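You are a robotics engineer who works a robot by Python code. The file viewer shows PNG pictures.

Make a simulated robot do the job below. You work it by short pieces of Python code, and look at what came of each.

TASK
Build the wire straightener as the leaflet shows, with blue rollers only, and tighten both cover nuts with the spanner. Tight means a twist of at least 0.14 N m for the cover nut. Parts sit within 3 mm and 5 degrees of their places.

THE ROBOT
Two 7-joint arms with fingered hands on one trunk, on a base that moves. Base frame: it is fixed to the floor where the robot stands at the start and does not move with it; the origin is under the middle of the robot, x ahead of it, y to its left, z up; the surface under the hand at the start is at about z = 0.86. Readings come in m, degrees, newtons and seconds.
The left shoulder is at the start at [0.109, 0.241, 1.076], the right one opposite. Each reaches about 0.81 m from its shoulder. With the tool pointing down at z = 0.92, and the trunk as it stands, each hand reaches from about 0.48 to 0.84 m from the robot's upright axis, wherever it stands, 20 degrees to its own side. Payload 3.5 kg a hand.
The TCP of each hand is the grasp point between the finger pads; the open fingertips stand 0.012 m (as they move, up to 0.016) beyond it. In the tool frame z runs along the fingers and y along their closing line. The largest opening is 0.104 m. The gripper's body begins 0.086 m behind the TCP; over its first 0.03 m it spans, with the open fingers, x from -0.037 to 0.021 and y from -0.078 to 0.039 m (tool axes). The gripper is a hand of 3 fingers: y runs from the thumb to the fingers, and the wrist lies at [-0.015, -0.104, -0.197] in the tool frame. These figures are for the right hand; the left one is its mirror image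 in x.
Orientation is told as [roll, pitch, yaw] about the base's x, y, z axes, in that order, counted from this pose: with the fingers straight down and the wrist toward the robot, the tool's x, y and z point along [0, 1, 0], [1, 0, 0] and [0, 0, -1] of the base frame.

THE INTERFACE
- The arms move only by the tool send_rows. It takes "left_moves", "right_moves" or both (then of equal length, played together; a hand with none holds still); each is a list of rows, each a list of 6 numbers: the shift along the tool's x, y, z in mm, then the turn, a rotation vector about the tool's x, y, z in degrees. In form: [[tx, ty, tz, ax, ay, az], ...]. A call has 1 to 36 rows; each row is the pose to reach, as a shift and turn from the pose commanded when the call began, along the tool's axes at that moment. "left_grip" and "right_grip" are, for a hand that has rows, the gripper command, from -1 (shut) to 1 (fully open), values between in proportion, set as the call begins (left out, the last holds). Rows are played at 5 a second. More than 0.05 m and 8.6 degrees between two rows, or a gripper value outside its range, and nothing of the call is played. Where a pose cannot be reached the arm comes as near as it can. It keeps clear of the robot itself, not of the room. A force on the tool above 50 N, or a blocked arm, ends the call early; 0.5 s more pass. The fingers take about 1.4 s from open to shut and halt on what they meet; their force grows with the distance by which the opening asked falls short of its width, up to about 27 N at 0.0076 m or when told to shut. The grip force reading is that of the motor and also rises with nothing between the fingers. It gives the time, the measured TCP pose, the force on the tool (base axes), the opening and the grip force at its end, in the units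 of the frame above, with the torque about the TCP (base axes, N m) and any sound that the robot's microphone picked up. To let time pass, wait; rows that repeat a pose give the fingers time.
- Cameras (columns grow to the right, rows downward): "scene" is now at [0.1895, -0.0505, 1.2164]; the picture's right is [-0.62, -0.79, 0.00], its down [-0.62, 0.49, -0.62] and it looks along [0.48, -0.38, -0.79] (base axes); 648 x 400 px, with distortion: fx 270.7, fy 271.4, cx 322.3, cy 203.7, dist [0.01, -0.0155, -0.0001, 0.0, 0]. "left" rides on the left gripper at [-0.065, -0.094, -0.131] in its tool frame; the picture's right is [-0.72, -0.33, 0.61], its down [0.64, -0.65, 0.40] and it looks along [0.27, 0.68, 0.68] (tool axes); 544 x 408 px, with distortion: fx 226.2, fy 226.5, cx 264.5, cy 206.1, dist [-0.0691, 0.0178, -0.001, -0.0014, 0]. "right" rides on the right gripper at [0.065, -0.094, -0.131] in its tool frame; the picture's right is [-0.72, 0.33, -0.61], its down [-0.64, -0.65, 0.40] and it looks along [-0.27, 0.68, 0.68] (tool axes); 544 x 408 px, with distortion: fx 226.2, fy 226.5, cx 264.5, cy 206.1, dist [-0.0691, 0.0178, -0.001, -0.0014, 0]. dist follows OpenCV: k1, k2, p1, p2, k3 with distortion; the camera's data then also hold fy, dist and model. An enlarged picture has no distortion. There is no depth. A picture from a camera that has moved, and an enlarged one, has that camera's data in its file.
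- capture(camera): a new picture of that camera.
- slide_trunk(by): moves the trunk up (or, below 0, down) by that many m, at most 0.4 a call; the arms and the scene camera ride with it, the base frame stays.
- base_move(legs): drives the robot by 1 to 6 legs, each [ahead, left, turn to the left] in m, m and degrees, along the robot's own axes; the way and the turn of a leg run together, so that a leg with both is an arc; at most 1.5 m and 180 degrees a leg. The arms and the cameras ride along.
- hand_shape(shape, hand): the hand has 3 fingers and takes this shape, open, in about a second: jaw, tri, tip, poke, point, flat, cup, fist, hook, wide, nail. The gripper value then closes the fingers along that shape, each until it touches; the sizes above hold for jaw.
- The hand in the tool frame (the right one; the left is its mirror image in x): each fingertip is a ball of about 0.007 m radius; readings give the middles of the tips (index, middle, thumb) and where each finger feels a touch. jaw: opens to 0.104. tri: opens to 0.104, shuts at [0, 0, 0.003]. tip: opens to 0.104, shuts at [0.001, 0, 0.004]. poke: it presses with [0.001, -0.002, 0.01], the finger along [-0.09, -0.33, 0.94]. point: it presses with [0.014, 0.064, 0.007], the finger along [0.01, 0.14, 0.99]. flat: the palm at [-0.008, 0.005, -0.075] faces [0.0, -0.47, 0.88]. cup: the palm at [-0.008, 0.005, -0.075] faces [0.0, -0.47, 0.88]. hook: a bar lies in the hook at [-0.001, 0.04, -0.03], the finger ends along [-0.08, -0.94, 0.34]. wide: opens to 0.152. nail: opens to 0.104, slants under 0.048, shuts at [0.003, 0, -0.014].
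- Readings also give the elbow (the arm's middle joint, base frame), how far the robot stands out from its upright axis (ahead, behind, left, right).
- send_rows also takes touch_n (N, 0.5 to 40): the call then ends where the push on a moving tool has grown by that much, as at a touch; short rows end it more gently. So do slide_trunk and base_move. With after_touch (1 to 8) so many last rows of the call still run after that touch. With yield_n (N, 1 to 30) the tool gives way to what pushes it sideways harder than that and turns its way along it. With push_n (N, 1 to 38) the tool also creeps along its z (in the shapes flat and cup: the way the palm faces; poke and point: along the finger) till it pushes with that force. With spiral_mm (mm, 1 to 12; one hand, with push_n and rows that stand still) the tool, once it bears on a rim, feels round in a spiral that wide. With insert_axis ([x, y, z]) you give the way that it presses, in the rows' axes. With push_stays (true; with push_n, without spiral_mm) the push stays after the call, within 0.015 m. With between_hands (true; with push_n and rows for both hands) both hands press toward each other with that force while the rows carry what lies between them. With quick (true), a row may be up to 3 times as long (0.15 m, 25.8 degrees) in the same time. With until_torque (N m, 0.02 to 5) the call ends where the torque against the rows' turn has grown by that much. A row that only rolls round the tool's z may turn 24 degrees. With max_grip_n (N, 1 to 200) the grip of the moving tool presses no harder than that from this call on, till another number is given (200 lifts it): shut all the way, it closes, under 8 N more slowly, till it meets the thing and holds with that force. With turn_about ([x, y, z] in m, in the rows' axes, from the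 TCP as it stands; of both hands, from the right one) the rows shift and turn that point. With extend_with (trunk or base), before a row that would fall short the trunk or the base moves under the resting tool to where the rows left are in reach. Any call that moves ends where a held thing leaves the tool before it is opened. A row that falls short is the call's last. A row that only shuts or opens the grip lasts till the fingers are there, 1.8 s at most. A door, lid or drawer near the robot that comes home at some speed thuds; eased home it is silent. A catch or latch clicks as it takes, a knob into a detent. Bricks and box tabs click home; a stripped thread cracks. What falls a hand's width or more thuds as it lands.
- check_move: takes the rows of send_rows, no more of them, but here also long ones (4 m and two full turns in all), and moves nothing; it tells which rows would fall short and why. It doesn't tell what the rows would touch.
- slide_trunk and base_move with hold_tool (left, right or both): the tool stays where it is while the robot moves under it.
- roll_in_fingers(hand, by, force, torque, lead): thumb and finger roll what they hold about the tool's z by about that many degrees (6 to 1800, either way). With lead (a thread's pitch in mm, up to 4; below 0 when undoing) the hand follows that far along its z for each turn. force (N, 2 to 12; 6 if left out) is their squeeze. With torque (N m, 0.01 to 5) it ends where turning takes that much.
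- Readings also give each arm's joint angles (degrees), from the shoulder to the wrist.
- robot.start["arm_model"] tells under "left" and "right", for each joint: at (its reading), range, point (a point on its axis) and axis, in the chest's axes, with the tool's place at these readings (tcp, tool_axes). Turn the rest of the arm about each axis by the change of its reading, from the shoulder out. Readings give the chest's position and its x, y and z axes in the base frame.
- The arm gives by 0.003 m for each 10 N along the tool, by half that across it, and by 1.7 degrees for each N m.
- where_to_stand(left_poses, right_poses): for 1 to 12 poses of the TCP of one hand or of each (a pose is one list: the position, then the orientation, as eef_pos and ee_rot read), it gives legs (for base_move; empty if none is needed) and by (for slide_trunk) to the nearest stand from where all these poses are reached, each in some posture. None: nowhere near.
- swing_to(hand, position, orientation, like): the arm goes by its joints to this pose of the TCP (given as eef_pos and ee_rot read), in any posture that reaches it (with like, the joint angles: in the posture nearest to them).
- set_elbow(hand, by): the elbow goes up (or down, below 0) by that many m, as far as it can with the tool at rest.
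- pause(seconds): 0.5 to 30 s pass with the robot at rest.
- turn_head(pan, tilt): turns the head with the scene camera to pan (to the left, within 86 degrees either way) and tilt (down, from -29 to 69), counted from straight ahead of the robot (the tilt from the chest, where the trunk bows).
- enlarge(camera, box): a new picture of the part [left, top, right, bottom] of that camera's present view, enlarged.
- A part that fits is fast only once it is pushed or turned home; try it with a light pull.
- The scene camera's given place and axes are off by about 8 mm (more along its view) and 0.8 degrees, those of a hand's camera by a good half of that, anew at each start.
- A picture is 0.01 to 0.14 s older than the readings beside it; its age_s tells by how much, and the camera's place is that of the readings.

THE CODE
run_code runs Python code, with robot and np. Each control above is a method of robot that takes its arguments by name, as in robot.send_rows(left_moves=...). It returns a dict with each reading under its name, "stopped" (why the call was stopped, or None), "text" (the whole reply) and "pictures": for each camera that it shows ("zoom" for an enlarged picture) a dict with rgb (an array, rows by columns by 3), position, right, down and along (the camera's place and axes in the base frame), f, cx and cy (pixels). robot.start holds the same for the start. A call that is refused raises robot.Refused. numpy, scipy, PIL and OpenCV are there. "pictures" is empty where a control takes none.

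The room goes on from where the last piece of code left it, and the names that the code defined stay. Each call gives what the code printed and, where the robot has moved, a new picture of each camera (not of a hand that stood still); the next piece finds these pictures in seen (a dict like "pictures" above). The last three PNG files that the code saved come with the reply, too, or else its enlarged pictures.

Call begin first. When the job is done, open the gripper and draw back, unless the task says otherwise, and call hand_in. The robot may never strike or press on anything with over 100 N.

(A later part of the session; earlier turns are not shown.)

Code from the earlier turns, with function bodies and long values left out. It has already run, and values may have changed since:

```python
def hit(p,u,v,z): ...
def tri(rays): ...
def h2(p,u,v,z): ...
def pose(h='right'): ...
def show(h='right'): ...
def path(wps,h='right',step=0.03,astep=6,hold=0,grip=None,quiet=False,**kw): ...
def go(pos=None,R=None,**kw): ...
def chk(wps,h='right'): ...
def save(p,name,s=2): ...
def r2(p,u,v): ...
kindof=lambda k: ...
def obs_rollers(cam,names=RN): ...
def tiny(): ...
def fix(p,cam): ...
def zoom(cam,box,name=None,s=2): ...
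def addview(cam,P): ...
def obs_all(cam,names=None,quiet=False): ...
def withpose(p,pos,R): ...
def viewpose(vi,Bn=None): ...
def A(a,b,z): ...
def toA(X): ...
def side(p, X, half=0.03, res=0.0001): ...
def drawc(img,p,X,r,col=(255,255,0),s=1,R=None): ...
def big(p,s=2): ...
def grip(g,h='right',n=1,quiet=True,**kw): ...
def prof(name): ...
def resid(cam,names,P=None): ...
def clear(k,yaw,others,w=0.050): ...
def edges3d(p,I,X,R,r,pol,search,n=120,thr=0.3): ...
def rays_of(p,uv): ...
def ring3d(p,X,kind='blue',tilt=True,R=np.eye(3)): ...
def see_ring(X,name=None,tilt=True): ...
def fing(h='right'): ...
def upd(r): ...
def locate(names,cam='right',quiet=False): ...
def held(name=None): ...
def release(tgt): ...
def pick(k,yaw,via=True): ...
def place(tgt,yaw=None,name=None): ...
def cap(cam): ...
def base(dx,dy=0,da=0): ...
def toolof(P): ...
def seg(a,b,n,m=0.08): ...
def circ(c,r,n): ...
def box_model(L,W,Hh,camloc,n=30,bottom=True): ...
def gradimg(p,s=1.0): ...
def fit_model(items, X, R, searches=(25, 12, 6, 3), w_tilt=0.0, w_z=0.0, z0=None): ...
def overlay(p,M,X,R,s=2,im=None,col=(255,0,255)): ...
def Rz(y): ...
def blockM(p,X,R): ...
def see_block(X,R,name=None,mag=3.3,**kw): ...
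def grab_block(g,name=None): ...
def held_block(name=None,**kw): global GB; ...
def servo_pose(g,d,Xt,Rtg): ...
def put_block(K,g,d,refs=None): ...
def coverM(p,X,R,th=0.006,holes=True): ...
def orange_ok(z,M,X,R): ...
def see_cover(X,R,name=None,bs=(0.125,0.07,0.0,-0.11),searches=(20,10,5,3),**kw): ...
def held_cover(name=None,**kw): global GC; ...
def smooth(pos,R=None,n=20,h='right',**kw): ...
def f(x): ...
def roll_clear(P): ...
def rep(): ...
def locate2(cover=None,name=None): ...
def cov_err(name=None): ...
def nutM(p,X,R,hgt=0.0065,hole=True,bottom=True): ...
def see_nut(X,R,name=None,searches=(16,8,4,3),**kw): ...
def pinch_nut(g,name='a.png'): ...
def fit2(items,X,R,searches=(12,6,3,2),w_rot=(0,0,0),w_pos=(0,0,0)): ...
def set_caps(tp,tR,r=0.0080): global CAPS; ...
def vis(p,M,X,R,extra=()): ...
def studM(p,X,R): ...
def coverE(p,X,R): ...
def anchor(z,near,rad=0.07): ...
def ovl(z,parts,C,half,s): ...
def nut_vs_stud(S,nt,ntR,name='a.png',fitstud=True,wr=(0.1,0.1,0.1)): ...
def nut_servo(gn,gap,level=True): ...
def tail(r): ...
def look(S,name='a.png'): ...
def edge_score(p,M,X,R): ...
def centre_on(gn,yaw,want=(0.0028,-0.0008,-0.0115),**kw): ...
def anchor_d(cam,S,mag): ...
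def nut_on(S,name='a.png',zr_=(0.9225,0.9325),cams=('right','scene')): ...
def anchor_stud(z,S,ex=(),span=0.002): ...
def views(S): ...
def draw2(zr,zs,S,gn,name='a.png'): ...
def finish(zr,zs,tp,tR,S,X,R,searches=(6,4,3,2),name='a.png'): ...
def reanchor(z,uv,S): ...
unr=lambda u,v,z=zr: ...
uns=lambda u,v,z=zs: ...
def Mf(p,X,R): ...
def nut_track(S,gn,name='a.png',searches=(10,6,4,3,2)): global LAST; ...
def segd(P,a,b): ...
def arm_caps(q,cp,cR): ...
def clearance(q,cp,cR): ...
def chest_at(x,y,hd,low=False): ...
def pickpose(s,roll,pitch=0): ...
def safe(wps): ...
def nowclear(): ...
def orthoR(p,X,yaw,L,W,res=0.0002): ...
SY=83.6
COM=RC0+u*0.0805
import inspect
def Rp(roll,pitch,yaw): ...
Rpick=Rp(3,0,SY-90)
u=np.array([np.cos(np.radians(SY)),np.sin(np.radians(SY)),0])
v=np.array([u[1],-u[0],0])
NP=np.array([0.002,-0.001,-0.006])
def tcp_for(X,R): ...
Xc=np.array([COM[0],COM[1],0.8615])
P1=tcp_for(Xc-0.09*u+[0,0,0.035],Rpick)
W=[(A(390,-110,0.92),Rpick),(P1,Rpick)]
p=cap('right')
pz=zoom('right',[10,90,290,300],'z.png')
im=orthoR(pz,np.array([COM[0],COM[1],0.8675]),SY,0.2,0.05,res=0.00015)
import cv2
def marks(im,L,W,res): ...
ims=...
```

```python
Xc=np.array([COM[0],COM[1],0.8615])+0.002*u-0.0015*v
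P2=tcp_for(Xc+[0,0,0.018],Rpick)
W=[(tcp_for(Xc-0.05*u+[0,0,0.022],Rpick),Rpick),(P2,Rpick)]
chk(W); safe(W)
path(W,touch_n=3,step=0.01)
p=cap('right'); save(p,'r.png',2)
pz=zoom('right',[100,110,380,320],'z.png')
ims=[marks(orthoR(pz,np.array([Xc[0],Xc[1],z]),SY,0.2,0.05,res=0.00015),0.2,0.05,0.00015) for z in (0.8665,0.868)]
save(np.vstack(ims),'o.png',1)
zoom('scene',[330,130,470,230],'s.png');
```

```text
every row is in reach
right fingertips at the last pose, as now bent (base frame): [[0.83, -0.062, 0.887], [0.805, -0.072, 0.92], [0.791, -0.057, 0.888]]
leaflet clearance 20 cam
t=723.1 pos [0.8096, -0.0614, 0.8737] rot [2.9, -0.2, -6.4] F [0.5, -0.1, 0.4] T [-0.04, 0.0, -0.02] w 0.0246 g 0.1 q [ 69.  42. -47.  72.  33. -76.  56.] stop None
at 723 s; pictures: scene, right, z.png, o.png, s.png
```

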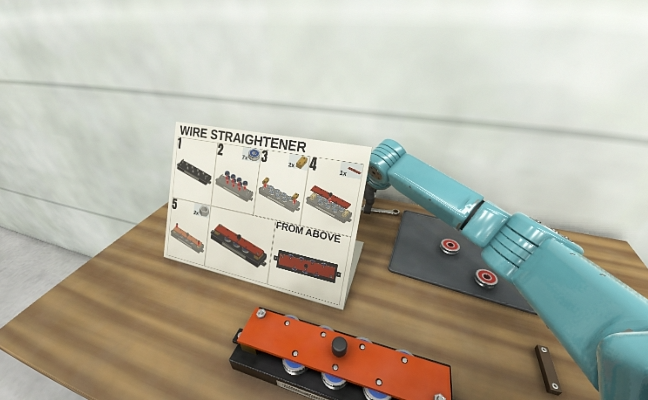

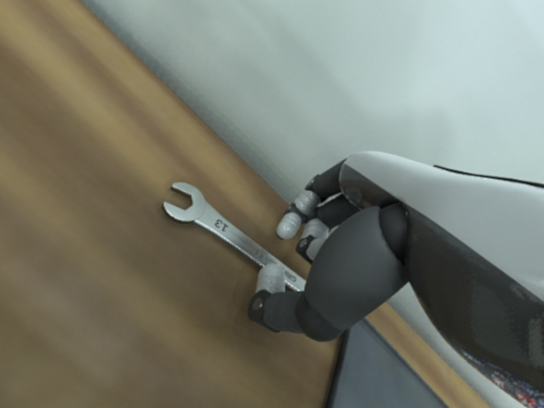

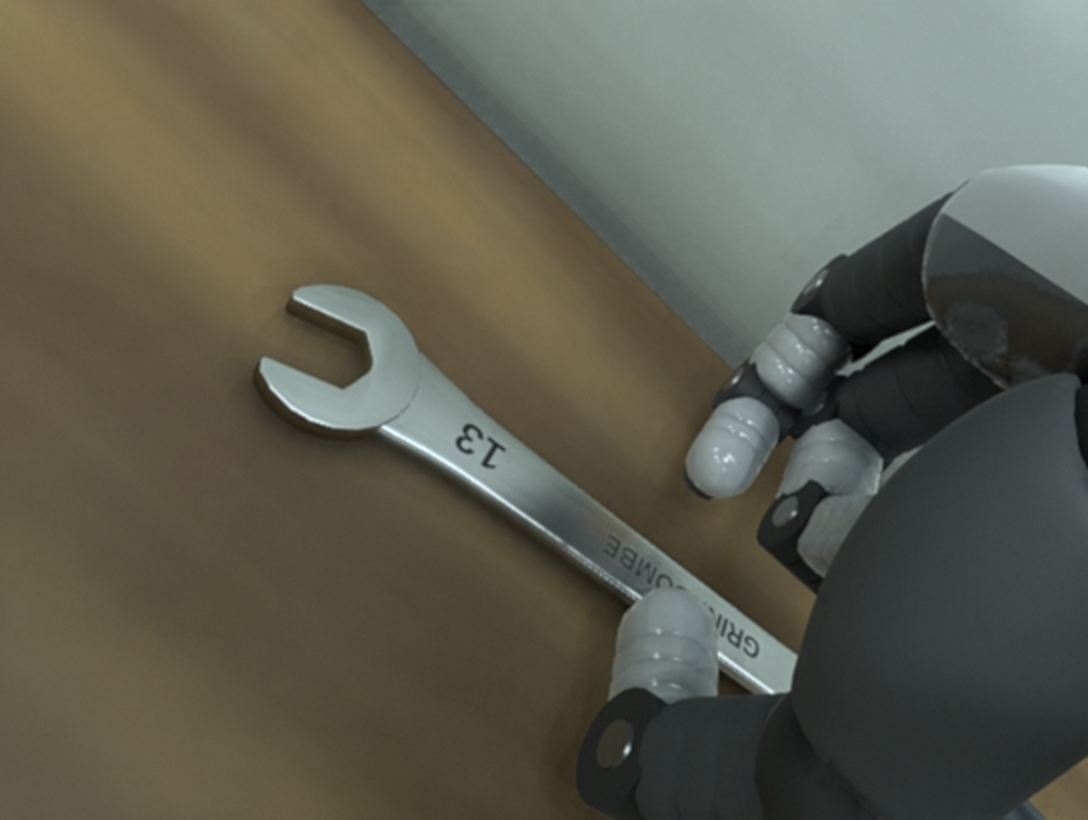

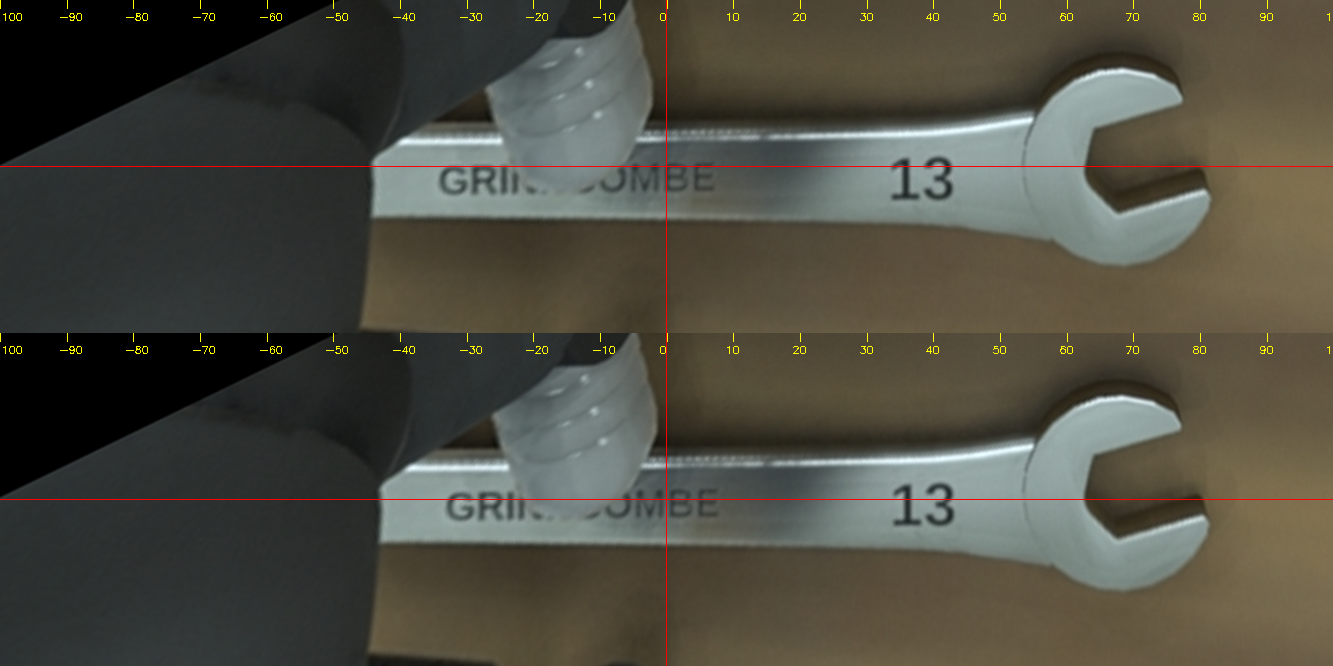

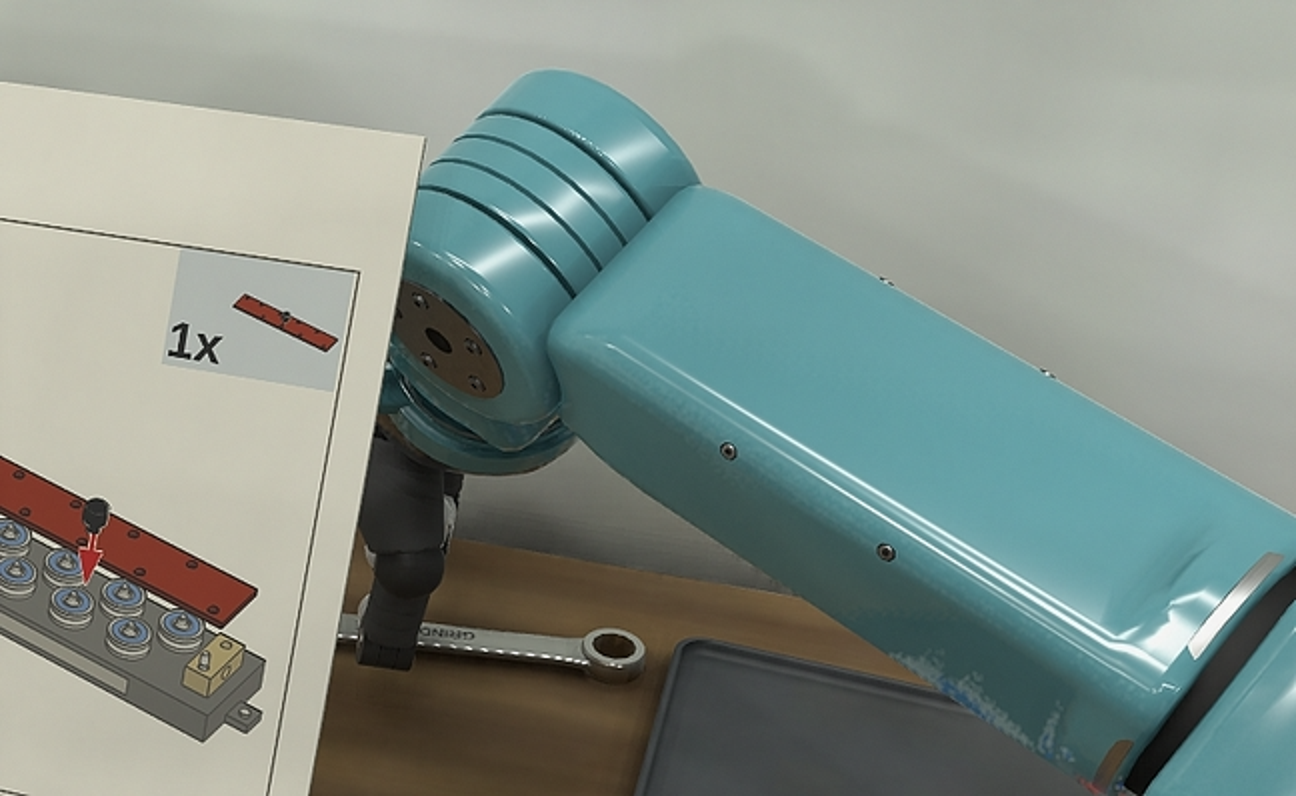

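```python
Xc=Xc+0.001*v
go(tcp_for(Xc+[0,0,0.004],Rpick),Rpick,step=0.005,touch_n=3)
r=upd(robot.send_rows(right_moves=[[0]*6]*8,push_n=3)); show()
PICK0=pose()
r=upd(robot.send_rows(right_moves=[[0]*6]*10,right_grip=-1,max_grip_n=6,push_n=3)); show(); fing(); print(r['text'][:900])
PICK=pose()
pz=zoom('right',[100,110,380,320],'z.png')
```

```text
t=724.2 pos [0.8135, -0.0607, 0.8585] rot [3.3, 0.3, -6.2] F [0.7, -1.1, -0.1] T [-0.02, 0.02, 0.0] w 0.0246 g 0.0 q [ 68.  41. -47.  69.  33. -74.  55.] stop None
t=726.2 pos [0.8131, -0.0584, 0.8518] rot [3.3, 0.1, -6.2] F [0.1, 0.0, 3.4] T [0.0, -0.04, 0.01] w 0.0246 g 0.1 q [ 68.  41. -47.  68.  32. -73.  56.] stop None
t=728.3 pos [0.8133, -0.0583, 0.8518] rot [3.3, 0.1, -6.2] F [0.3, -0.8, 3.5] T [-0.01, -0.01, -0.02] w 0.0093 g 5.0 q [ 68.  41. -47.  68.  32. -73.  56.] stop None
tips [[0.0027, 0.011, -0.0141], [-0.0094, -0.0038, -0.055], [0.0019, -0.0125, -0.0161]] touch [[0.0033, 0.0062, -0.0104], None, [0.0027, -0.0079, -0.0121]]
time: 728.3
left_eef_pos: [0.0746, 0.4507, 1.0395]
left_ee_rot: [-0.4, 0.3, -54.7]
left_ft_force: [0.0, 0.0, -0.2]
left_mean force: [-0.18, -0.26, 0.18]
left_wrist_torque: [0.02, 0.0, -0.01]
left_width: 0.1037
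left_gripper_force: 0.1
left_shape: jaw
left_fingertips: [[-0.0058, 0.058, 0.0027], [0.0109, 0.0586, 0.0041], [0.0002, -0.0594, 0.0026]]
left_joint angles: [69.3, 111.4, -48.5, 117.4, 140.7, -85.3, -73.7]
left_elbow: [-0.2245, 0.4265, 1.2046]
right_eef_pos: [0.8133, -0.0583, 0.8518]
right_ee_rot: [3.3, 0.1, -6.2]
right_ft_force: [0.3, -0.8, 3.5]
right_mean force: [0.34, -0.39, 3.09]
right_wrist_torque: [-0.01, -0.01, -0.02]
right_width: 0.0093
right_gripper_force: 5.0
right_shape: nail
right_fingertips: [[0.0027, 0.011, -0.0141], [-0.0094, -0.0038, -0.055], [0.0019, -0.0125, -0.0161]]
right_touch: [[0.0033, 0.0062, -0.0104], -, [0.0027, -0.0079, -0.0121]]
right_joint angles: [67.7,
at 728 s; pictures: scene, right, z.png
```

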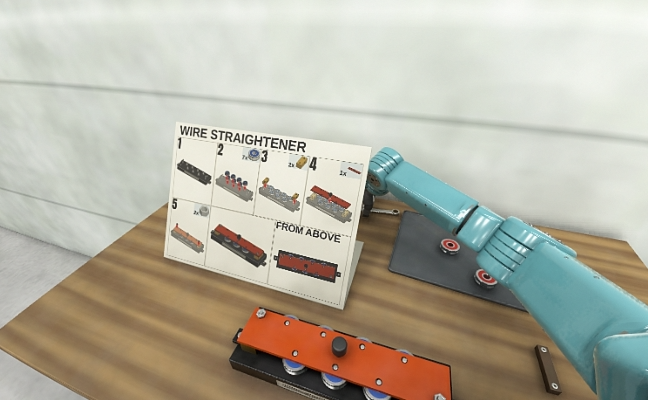

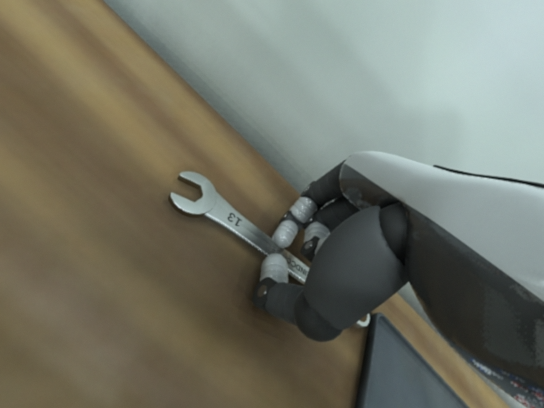

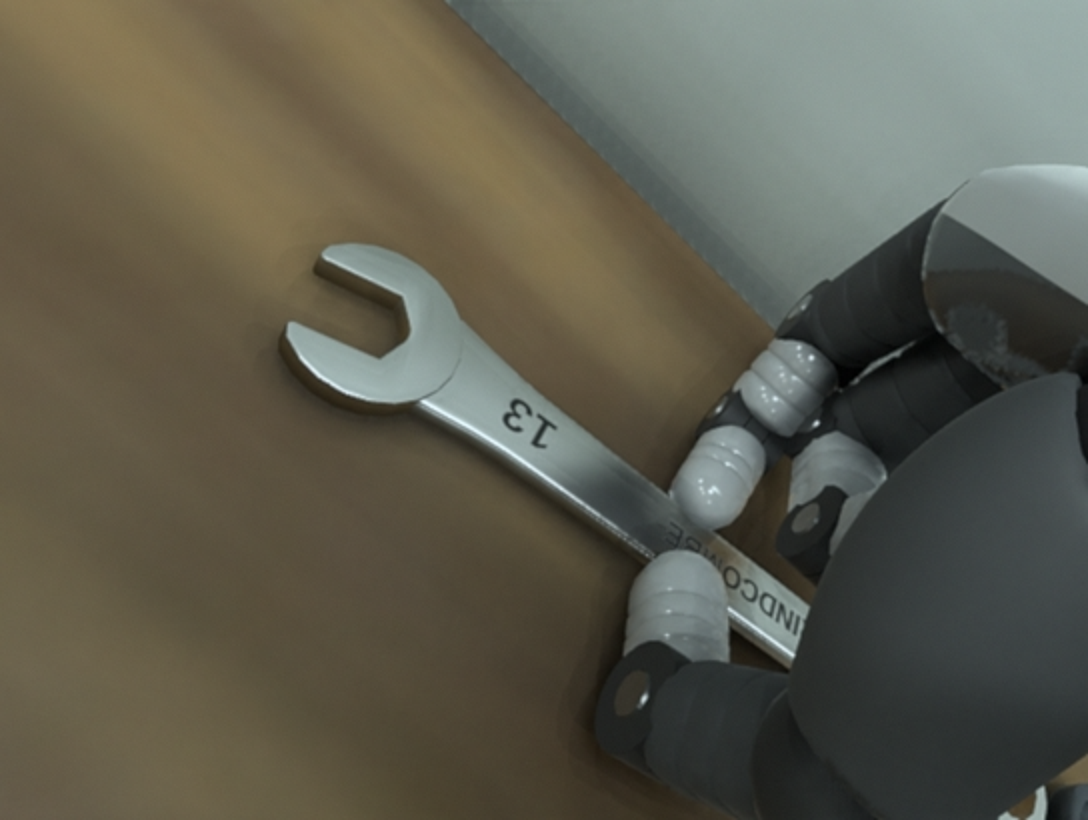

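```python
p0,Rr=pose()
path([(p0+[0,0,0.012],Rpick)],step=0.002,hold=2); fing()
r=upd(robot.pause(seconds=2)); print(r['right_mean force']); fing()
pz=zoom('right',[100,110,380,320],'z.png')
zoom('scene',[340,180,420,235],'s.png');
```

```text
t=730.0 pos [0.815, -0.0603, 0.8633] rot [2.8, 0.2, -6.3] F [0.0, 0.1, 0.1] T [0.02, -0.01, 0.02] w 0.0086 g 5.3 q [ 69.  41. -47.  69.  32. -75.  55.] stop None
tips [[0.0027, 0.011, -0.0141], [-0.0094, -0.0038, -0.055], [0.0018, -0.0132, -0.0146]] touch [[0.0025, 0.0052, -0.0118], None, [0.0028, -0.0077, -0.01]]
[-0.19, -0.01, -0.65]
tips [[0.0043, 0.0089, -0.0145], [-0.0094, -0.0022, -0.0593], [0.0024, -0.0131, -0.0145]] touch [[0.0021, 0.004, -0.0114], None, [0.0023, -0.0073, -0.0065]]
at 732 s; pictures: scene, right, z.png, s.png
```

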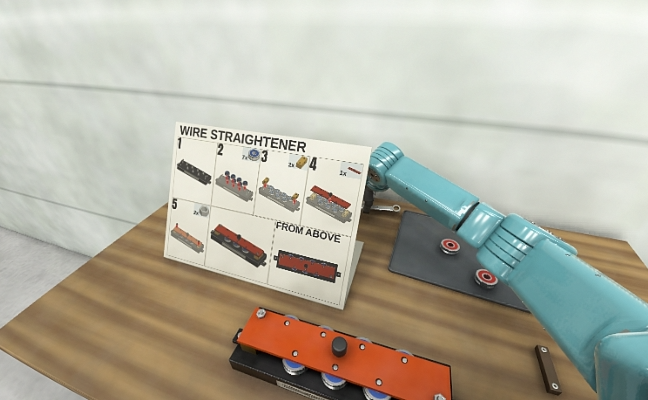

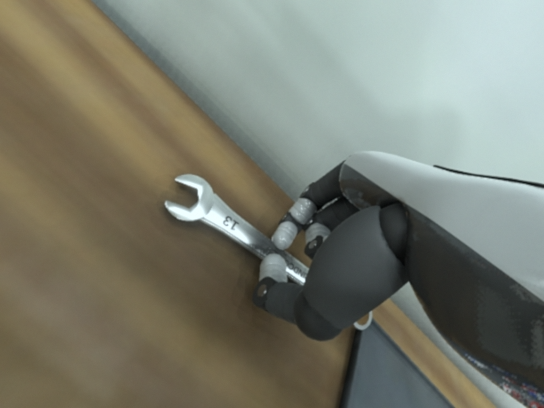

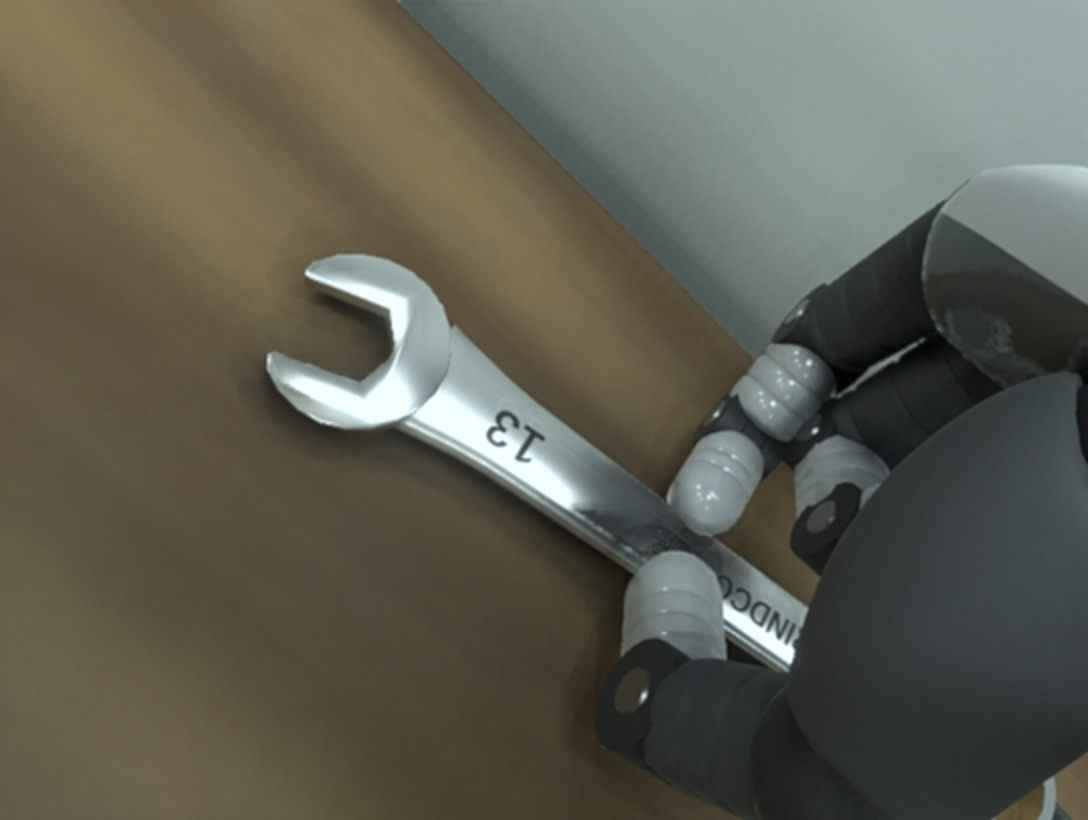

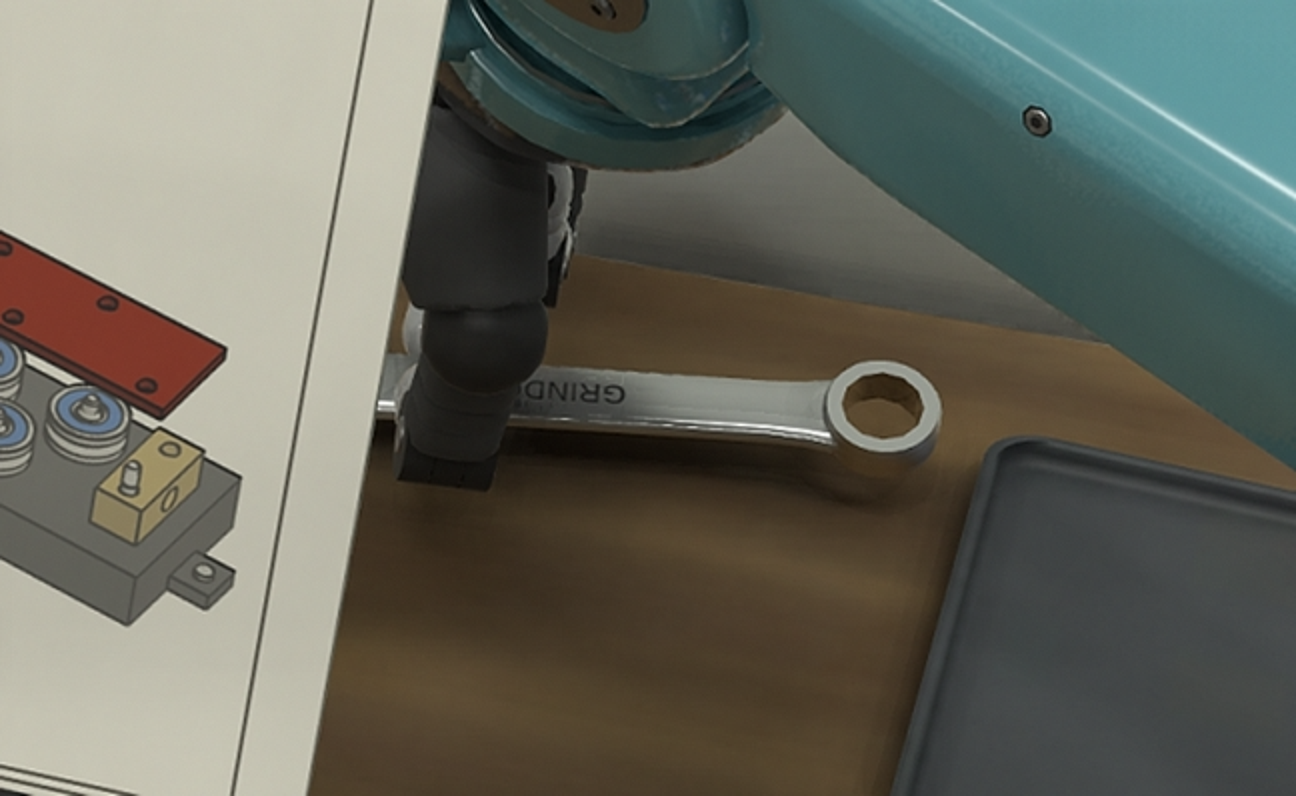

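```python
path([(PICK[0]+[0,0,0.0025],Rpick)],step=0.002,touch_n=2.5); fing()
grip(-0.54,n=5); fing()
p0,Rr=pose()
path([(p0+[0,0,0.02],Rpick),(p0+[0,0,0.025]-0.06*u,Rpick)],step=0.01,touch_n=4)
pz=zoom('right',[60,110,400,365],'z.png')
zoom('scene',[360,190,440,245],'s.png');
```

```text
t=733.6 pos [0.8137, -0.058, 0.8571] rot [2.9, 0.2, -6.5] F [0.1, -0.1, -1.0] T [0.03, 0.01, 0.0] w 0.007 g 6.1 q [ 68.  41. -47.  68.  32. -74.  56.] stop stopped in row 5 (right hand): the force on the tool changed by as much as was asked; the commanded pose now lies on the row's line, as far along as the tool got
tips [[0.0037, 0.0102, -0.0131], [-0.0094, -0.0022, -0.0593], [0.002, -0.0129, -0.015]] touch [[0.0015, 0.005, -0.0105], None, [0.0025, -0.0079, -0.0083]]
tips [[0.0019, 0.0187, -0.0139], [-0.0094, -0.0033, -0.0472], [0.0028, -0.0202, -0.0147]] touch None
t=739.3 pos [0.8066, -0.1181, 0.881] rot [2.9, 0.1, -6.5] F [0.0, 0.8, 0.0] T [0.0, -0.02, -0.02] w 0.024 g 0.1 q [ 64.  51. -43.  77.  37. -76.  53.] stop None
at 739 s; pictures: scene, right, z.png, s.png
```

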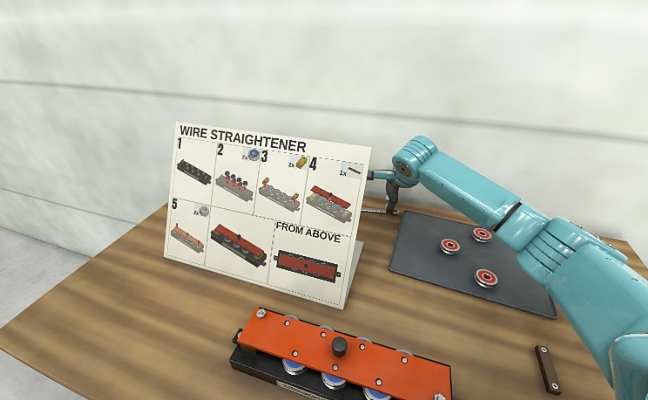

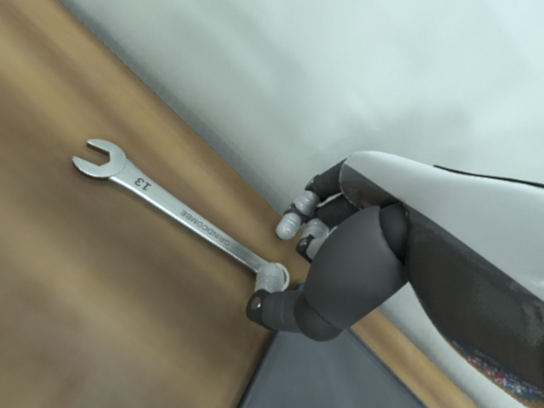

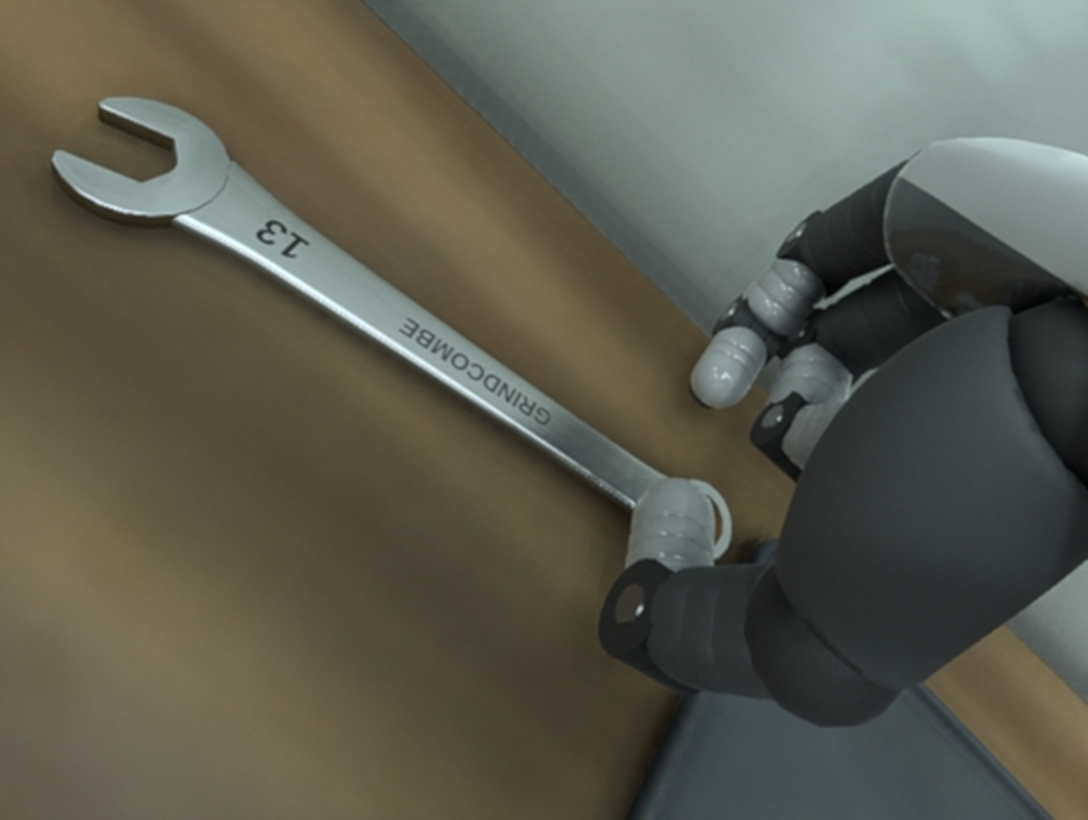

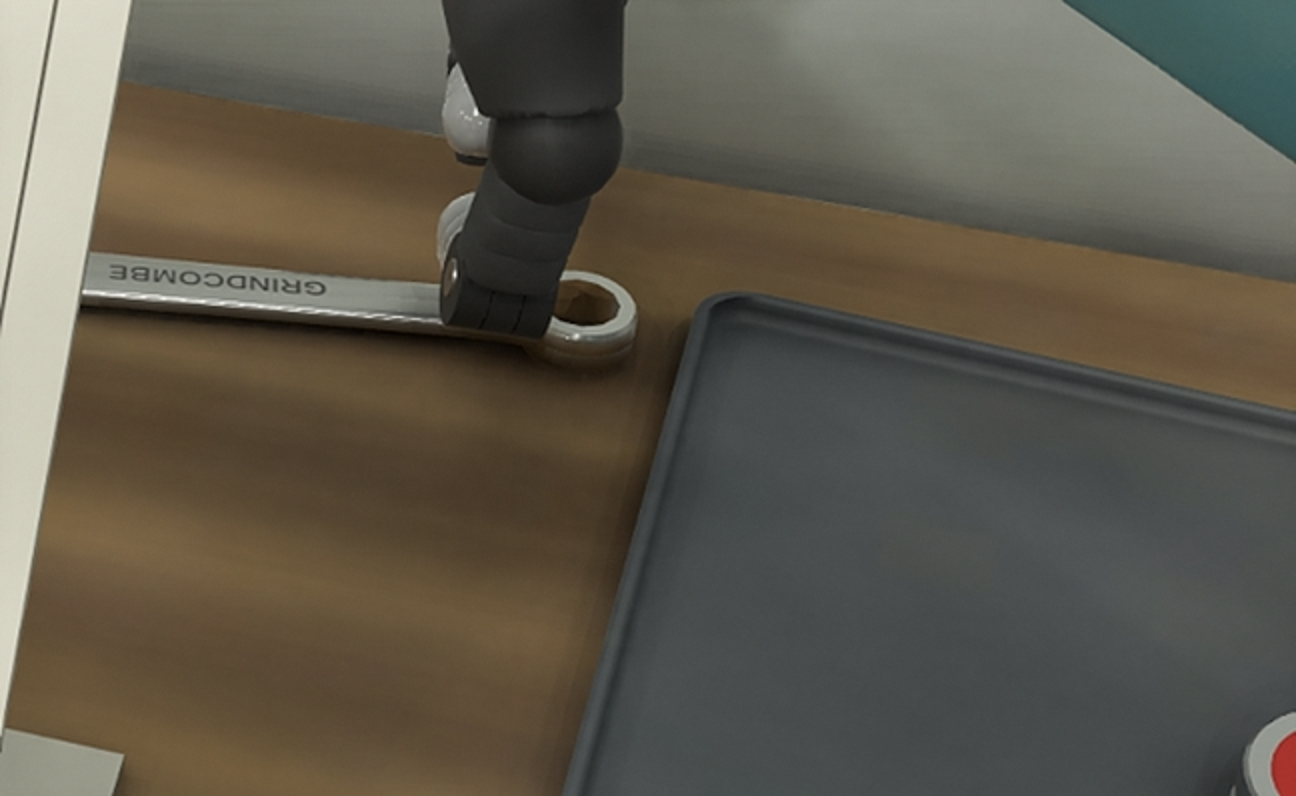

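```python
p0,Rr=pose()
W=[(p0-0.075*u+[0,0,0.02],Rpick)]
safe(W); path(W,step=0.02)
ps=zoom('scene',[370,195,430,235],'s.png')
pr=zoom('right',[130,170,290,290],'z.png')
pS=cap('scene')
for uv in [(449.5,245),(480.5,234),(485.5,277.5)]:
    X=hit(pS,uv[0],uv[1],0.878); print(np.round(toA(X)))
```

```text
leaflet clearance 64 cam
t=740.6 pos [0.7978, -0.1931, 0.9028] rot [3.3, -0.2, -6.5] F [0.3, -0.8, 0.0] T [0.01, -0.01, 0.01] w 0.024 g 0.0 q [ 58.  63. -38.  84.  45. -73.  49.] stop None
[ 331. -175.    1.]
[ 394. -248.    1.]
[ 254. -239.    1.]
at 741 s; pictures: scene, right, s.png, z.png
```

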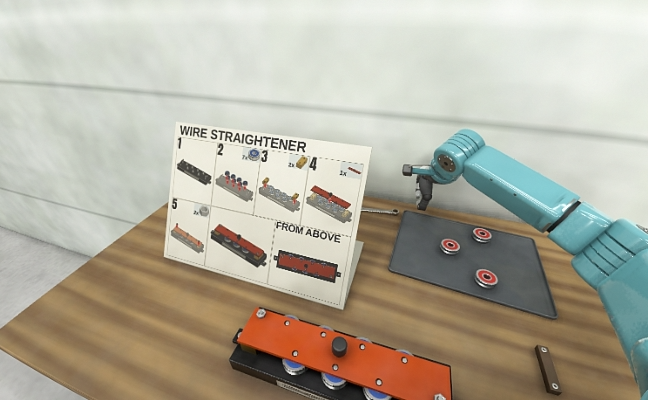

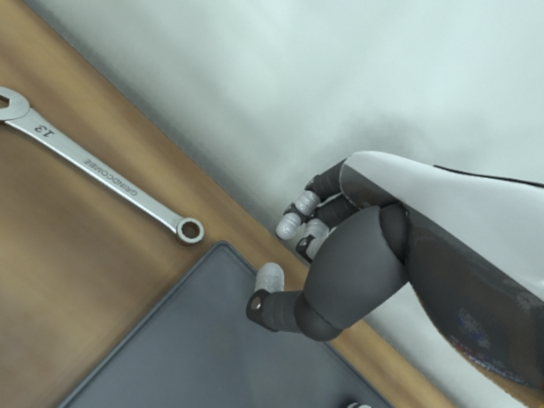

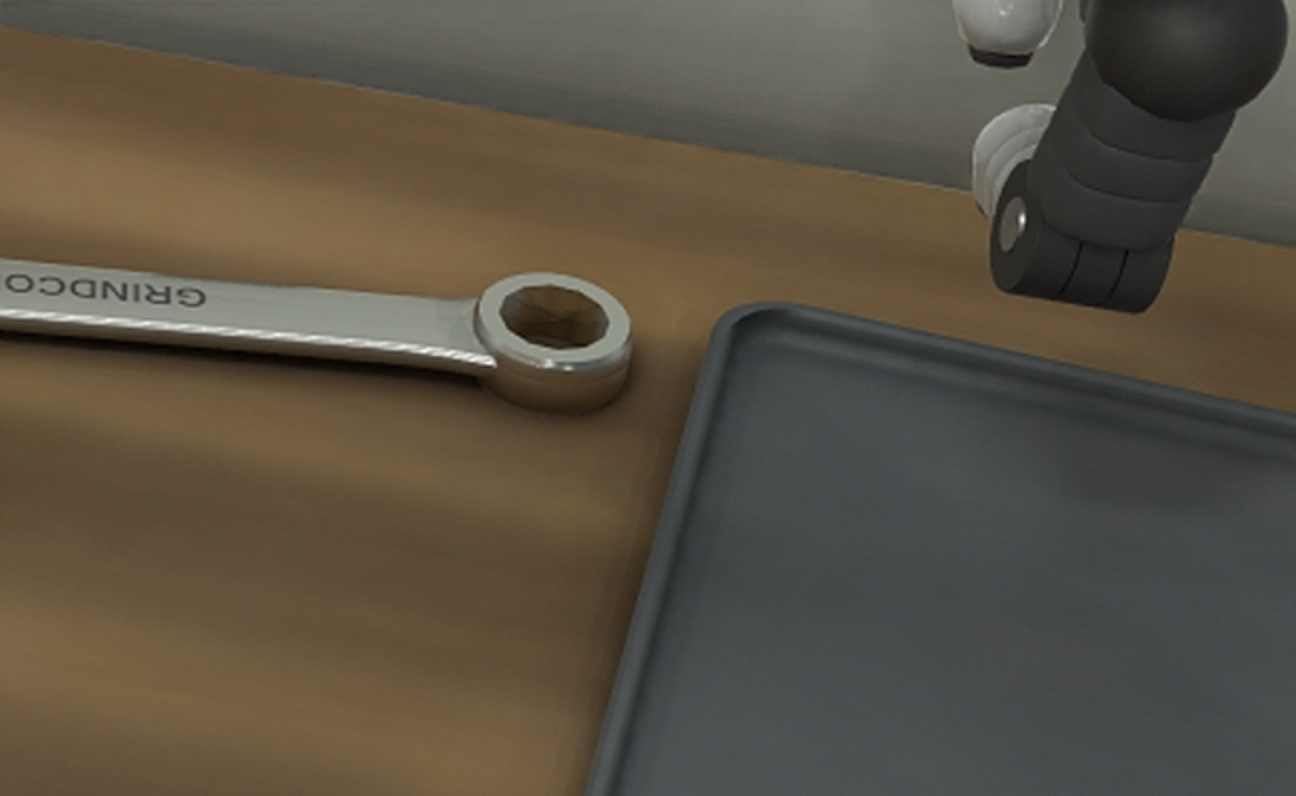

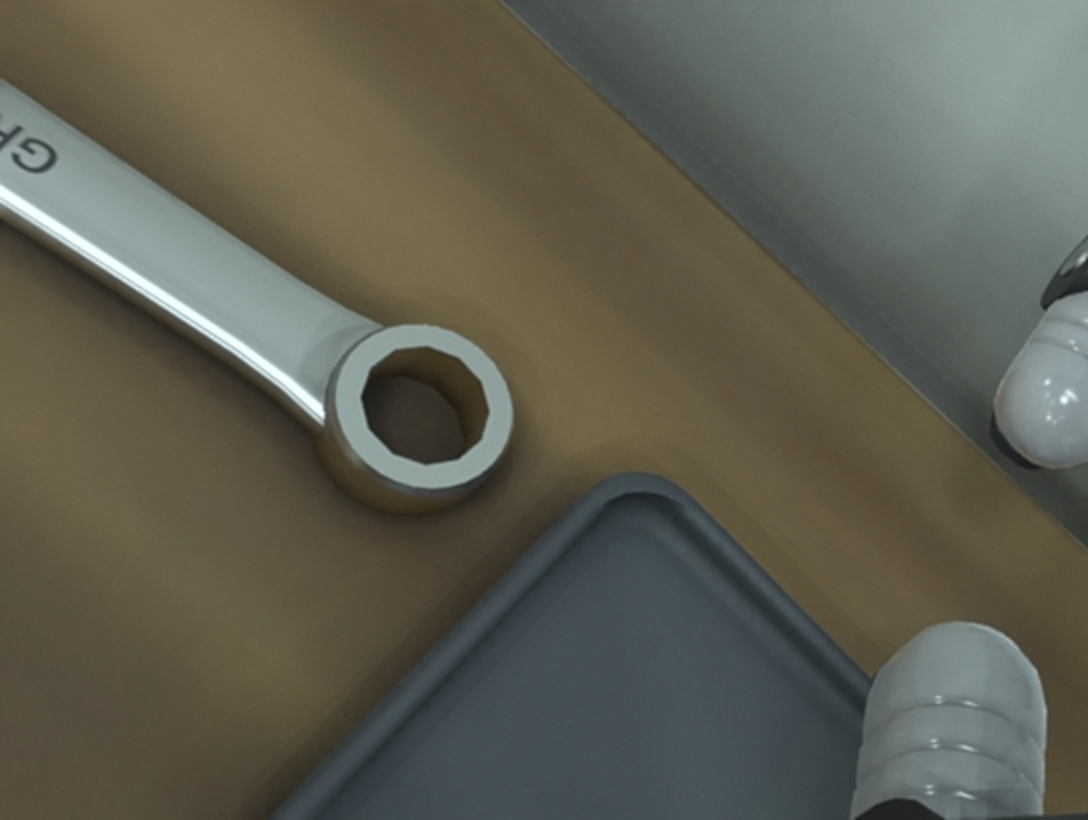

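```python
Xr,e=tri([r2(ps,554,317),r2(pr,424,405)]); print('ring top',np.round(Xr,4),np.round(toA(Xr),1),np.round(e,4))
Xt,e=tri([r2(ps,738,312),r2(pr,637,479)]); print('rim corner',np.round(Xt,4),np.round(toA(Xt),1),np.round(e,4))
for z in (0.866,0.869,0.872):
    print(z,[np.round(toA(h2(ps,*uv,z))[:2],1) for uv in [(713,350),(597,790)]],[np.round(toA(h2(pr,*uv,z))[:2],1) for uv in [(575,522),(290,812)]])
    print('  back',[np.round(toA(h2(ps,*uv,z))[:2],1) for uv in [(820,314),(1290,420)]],[np.round(toA(h2(pr,*uv,z))[:2],1) for uv in [(700,520),(860,680)]])
for z in (0.868,0.870):
    print(z,np.round(h2(pr,424,405,z),4))
tiny()
```

```text
ring top [ 0.8062 -0.1384  0.8689] [437.2 -42.7   0.9] [0.0004 0.0004]
rim corner [ 0.8141 -0.1658  0.8653] [451.2 -67.6   0.9] [0.0002 0.0002]
0.866 [array([440.2, -64.8]), array([343.6, -58.1])] [array([440.5, -65.1]), array([395.6, -61.3])]
  back [array([453.2, -78.3]), array([ 448.2, -140.3])] [array([452.5, -77.4]), array([ 450.7, -107.1])]
0.869 [array([436.1, -64.6]), array([340.1, -58. ])] [array([438.8, -64.8]), array([394.6, -61. ])]
  back [array([449., -78.]), array([ 444. , -139.6])] [array([450.6, -76.9]), array([ 448.8, -106. ])]
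0.872 [array([431.9, -64.4]), array([336.6, -57.8])] [array([437. , -64.4]), array([393.7, -60.7])]
  back [array([444.7, -77.7]), array([ 439.8, -139. ])] [array([448.6, -76.3]), array([ 446.8, -104.9])]
0.868 [ 0.8069 -0.1381  0.868 ]
0.87 [ 0.8057 -0.1379  0.87  ]
at 741 s; pictures: t.png
```

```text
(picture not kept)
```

```python
Xring=np.array([0.8066,-0.1382,0.8585])
Rr0=Rp(0,0,SY-90)
grip(-0.40,n=3,max_grip_n=5)
W=[(tcp_for(Xring+[0,0,0.03],Rr0),Rr0),(tcp_for(Xring+[0,0,0.016],Rr0),Rr0)]
safe(W); path(W,step=0.012); fing()
pr=zoom('right',[200,180,360,300],'z.png')
print(np.round(toolof(np.array([Xring[0],Xring[1],0.869]))*1e3,1))
im=marks(orthoR(pr,np.array([Xring[0],Xring[1],0.869]),SY,0.08,0.06,res=0.0001),0.08,0.06,0.0001); save(im,'o.png',1)
```

```text
leaflet clearance 69 cam
t=743.3 pos [0.8078, -0.1385, 0.8668] rot [0.1, -0.2, -6.4] F [-0.2, -0.2, 1.3] T [-0.01, -0.01, -0.01] w 0.0306 g 0.0 q [ 63.  52. -44.  77.  36. -74.  52.] stop None
tips [[0.002, 0.0221, -0.0144], [-0.0094, -0.0033, -0.0472], [0.0022, -0.0244, -0.0146]] touch None
Traceback (most recent call last):
  File "code116", line 8, in <module>
    print(np.round(toolof(np.array([Xring[0],Xring[1],0.869]))*1e3,1))
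                   ~~~~~~^^^^^^^^^^^^^^^^^^^^^^^^^^^^^^^^^^^^^
  File "code41", line 3, in toolof
    R=P['nom'][1]@R_CT.T; return P['nom'][0]-R@T_CT,R
      ~^^^^^^^
IndexError: only integers, slices (`:`), ellipsis (`...`), numpy.newaxis (`None`) and integer or boolean arrays are valid indices
at 743 s; pictures: scene, right, z.png
```

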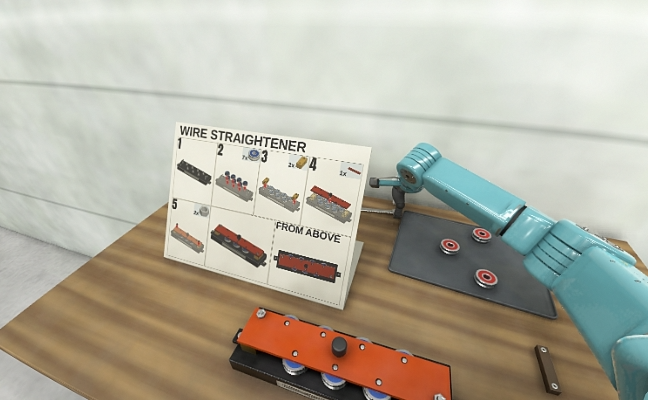

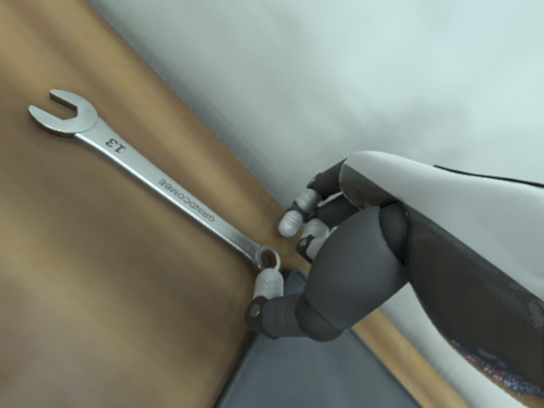

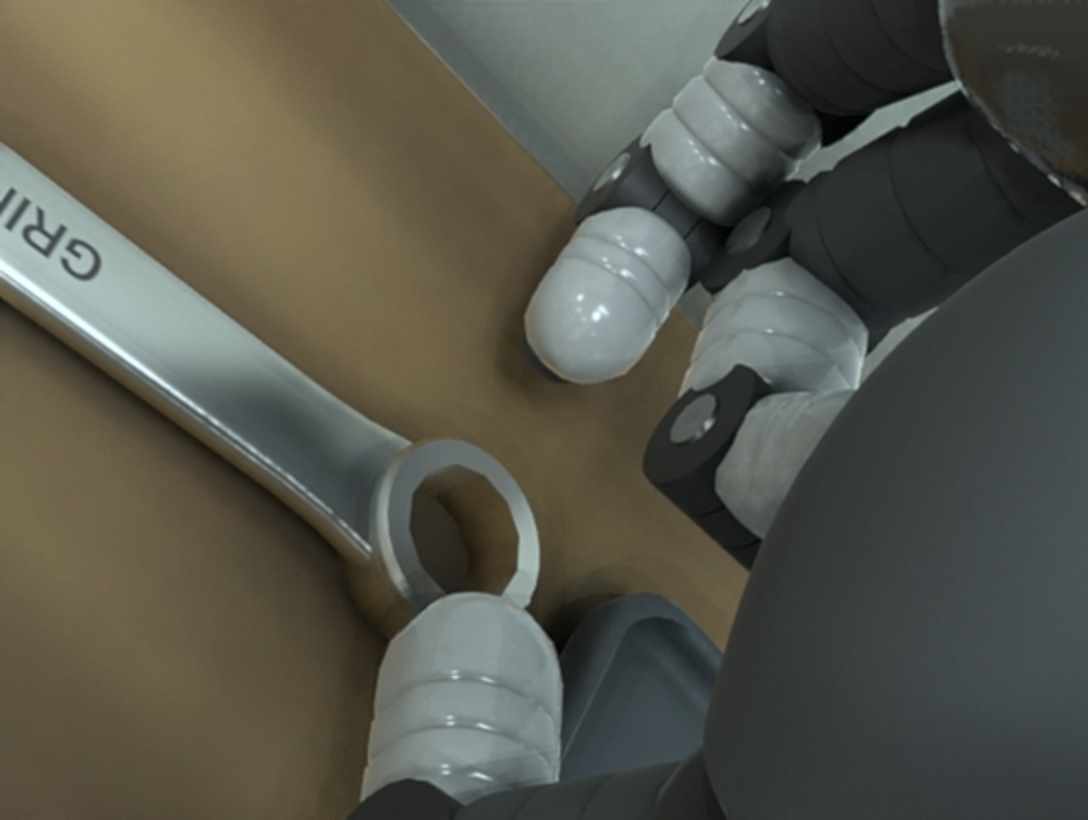

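```python
r=upd(robot.pause(seconds=2)); print(r['right_mean force']); fing()
def intool(X):
    p,R=pose(); return R.T@(np.array(X)-p)
pr=zoom('right',[200,180,360,300],None)
X=h2(pr,466,538,0.869); print(np.round(X,4),np.round(intool(X)*1e3,1))
im=marks(orthoR(pr,np.array([Xring[0],Xring[1],0.869]),SY,0.08,0.06,res=0.0001),0.08,0.06,0.0001); save(im,'o.png',1)
```

```text
[0.0, 0.13, 0.11]
tips [[0.002, 0.0221, -0.0144], [-0.0094, -0.0033, -0.0472], [0.0022, -0.0244, -0.0146]] touch None
[ 0.8047 -0.1389  0.869 ] [-0.7 -2.9 -2.1]
at 745 s; pictures: scene, o.png
```

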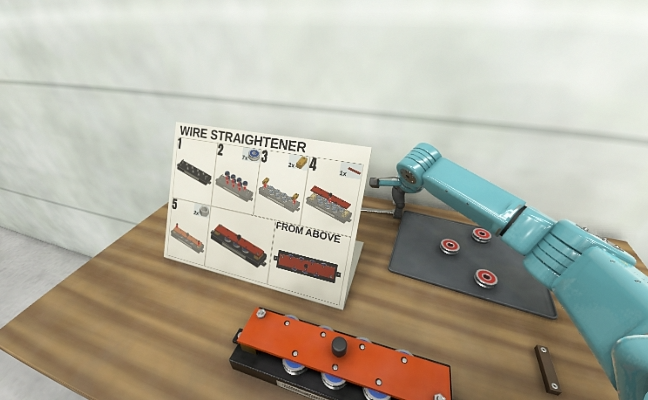

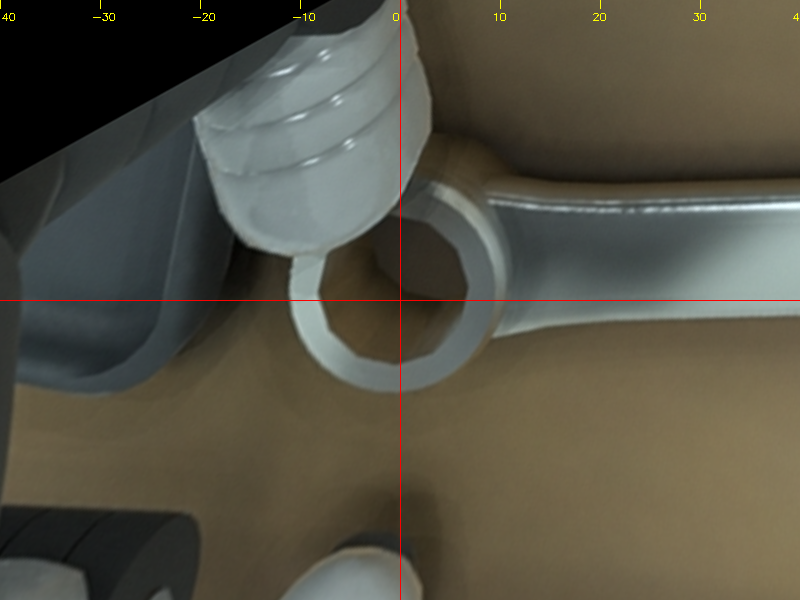

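```python
p0,Rr=pose()
p1=p0-0.0022*u-0.001*v
path([(p1,Rr0),(np.array([p1[0],p1[1],0.856]),Rr0)],step=0.004,touch_n=3)
r=upd(robot.send_rows(right_moves=[[0]*6]*6,push_n=2)); show()
RP0=pose()
r=upd(robot.send_rows(right_moves=[[0]*6]*8,right_grip=-1,max_grip_n=4,push_n=2)); show(); fing()
pr=zoom('right',[200,180,360,300],'z.png')
```

```text
t=746.5 pos [0.8057, -0.1407, 0.8567] rot [0.0, 0.3, -6.3] F [0.3, 0.9, 0.3] T [0.01, -0.02, -0.01] w 0.0306 g 0.1 q [ 62.  52. -44.  76.  36. -73.  52.] stop None
t=747.9 pos [0.8056, -0.1416, 0.8526] rot [0.0, 0.2, -6.3] F [1.1, -1.3, 1.6] T [0.0, -0.01, 0.02] w 0.0311 g 0.1 q [ 62.  52. -44.  76.  36. -73.  52.] stop None
t=750.3 pos [0.8059, -0.1413, 0.8538] rot [0.0, 0.2, -6.3] F [-0.8, 0.1, 2.8] T [0.05, -0.06, 0.02] w 0.0142 g 3.9 q [ 62.  52. -44.  76.  36. -73.  52.] stop None
tips [[0.0033, 0.0136, -0.0136], [-0.009, -0.002, -0.0531], [0.0025, -0.0151, -0.0146]] touch [[0.0024, 0.0105, -0.0094], None, [0.0018, -0.0103, -0.0139]]
at 750 s; pictures: scene, right, z.png
```

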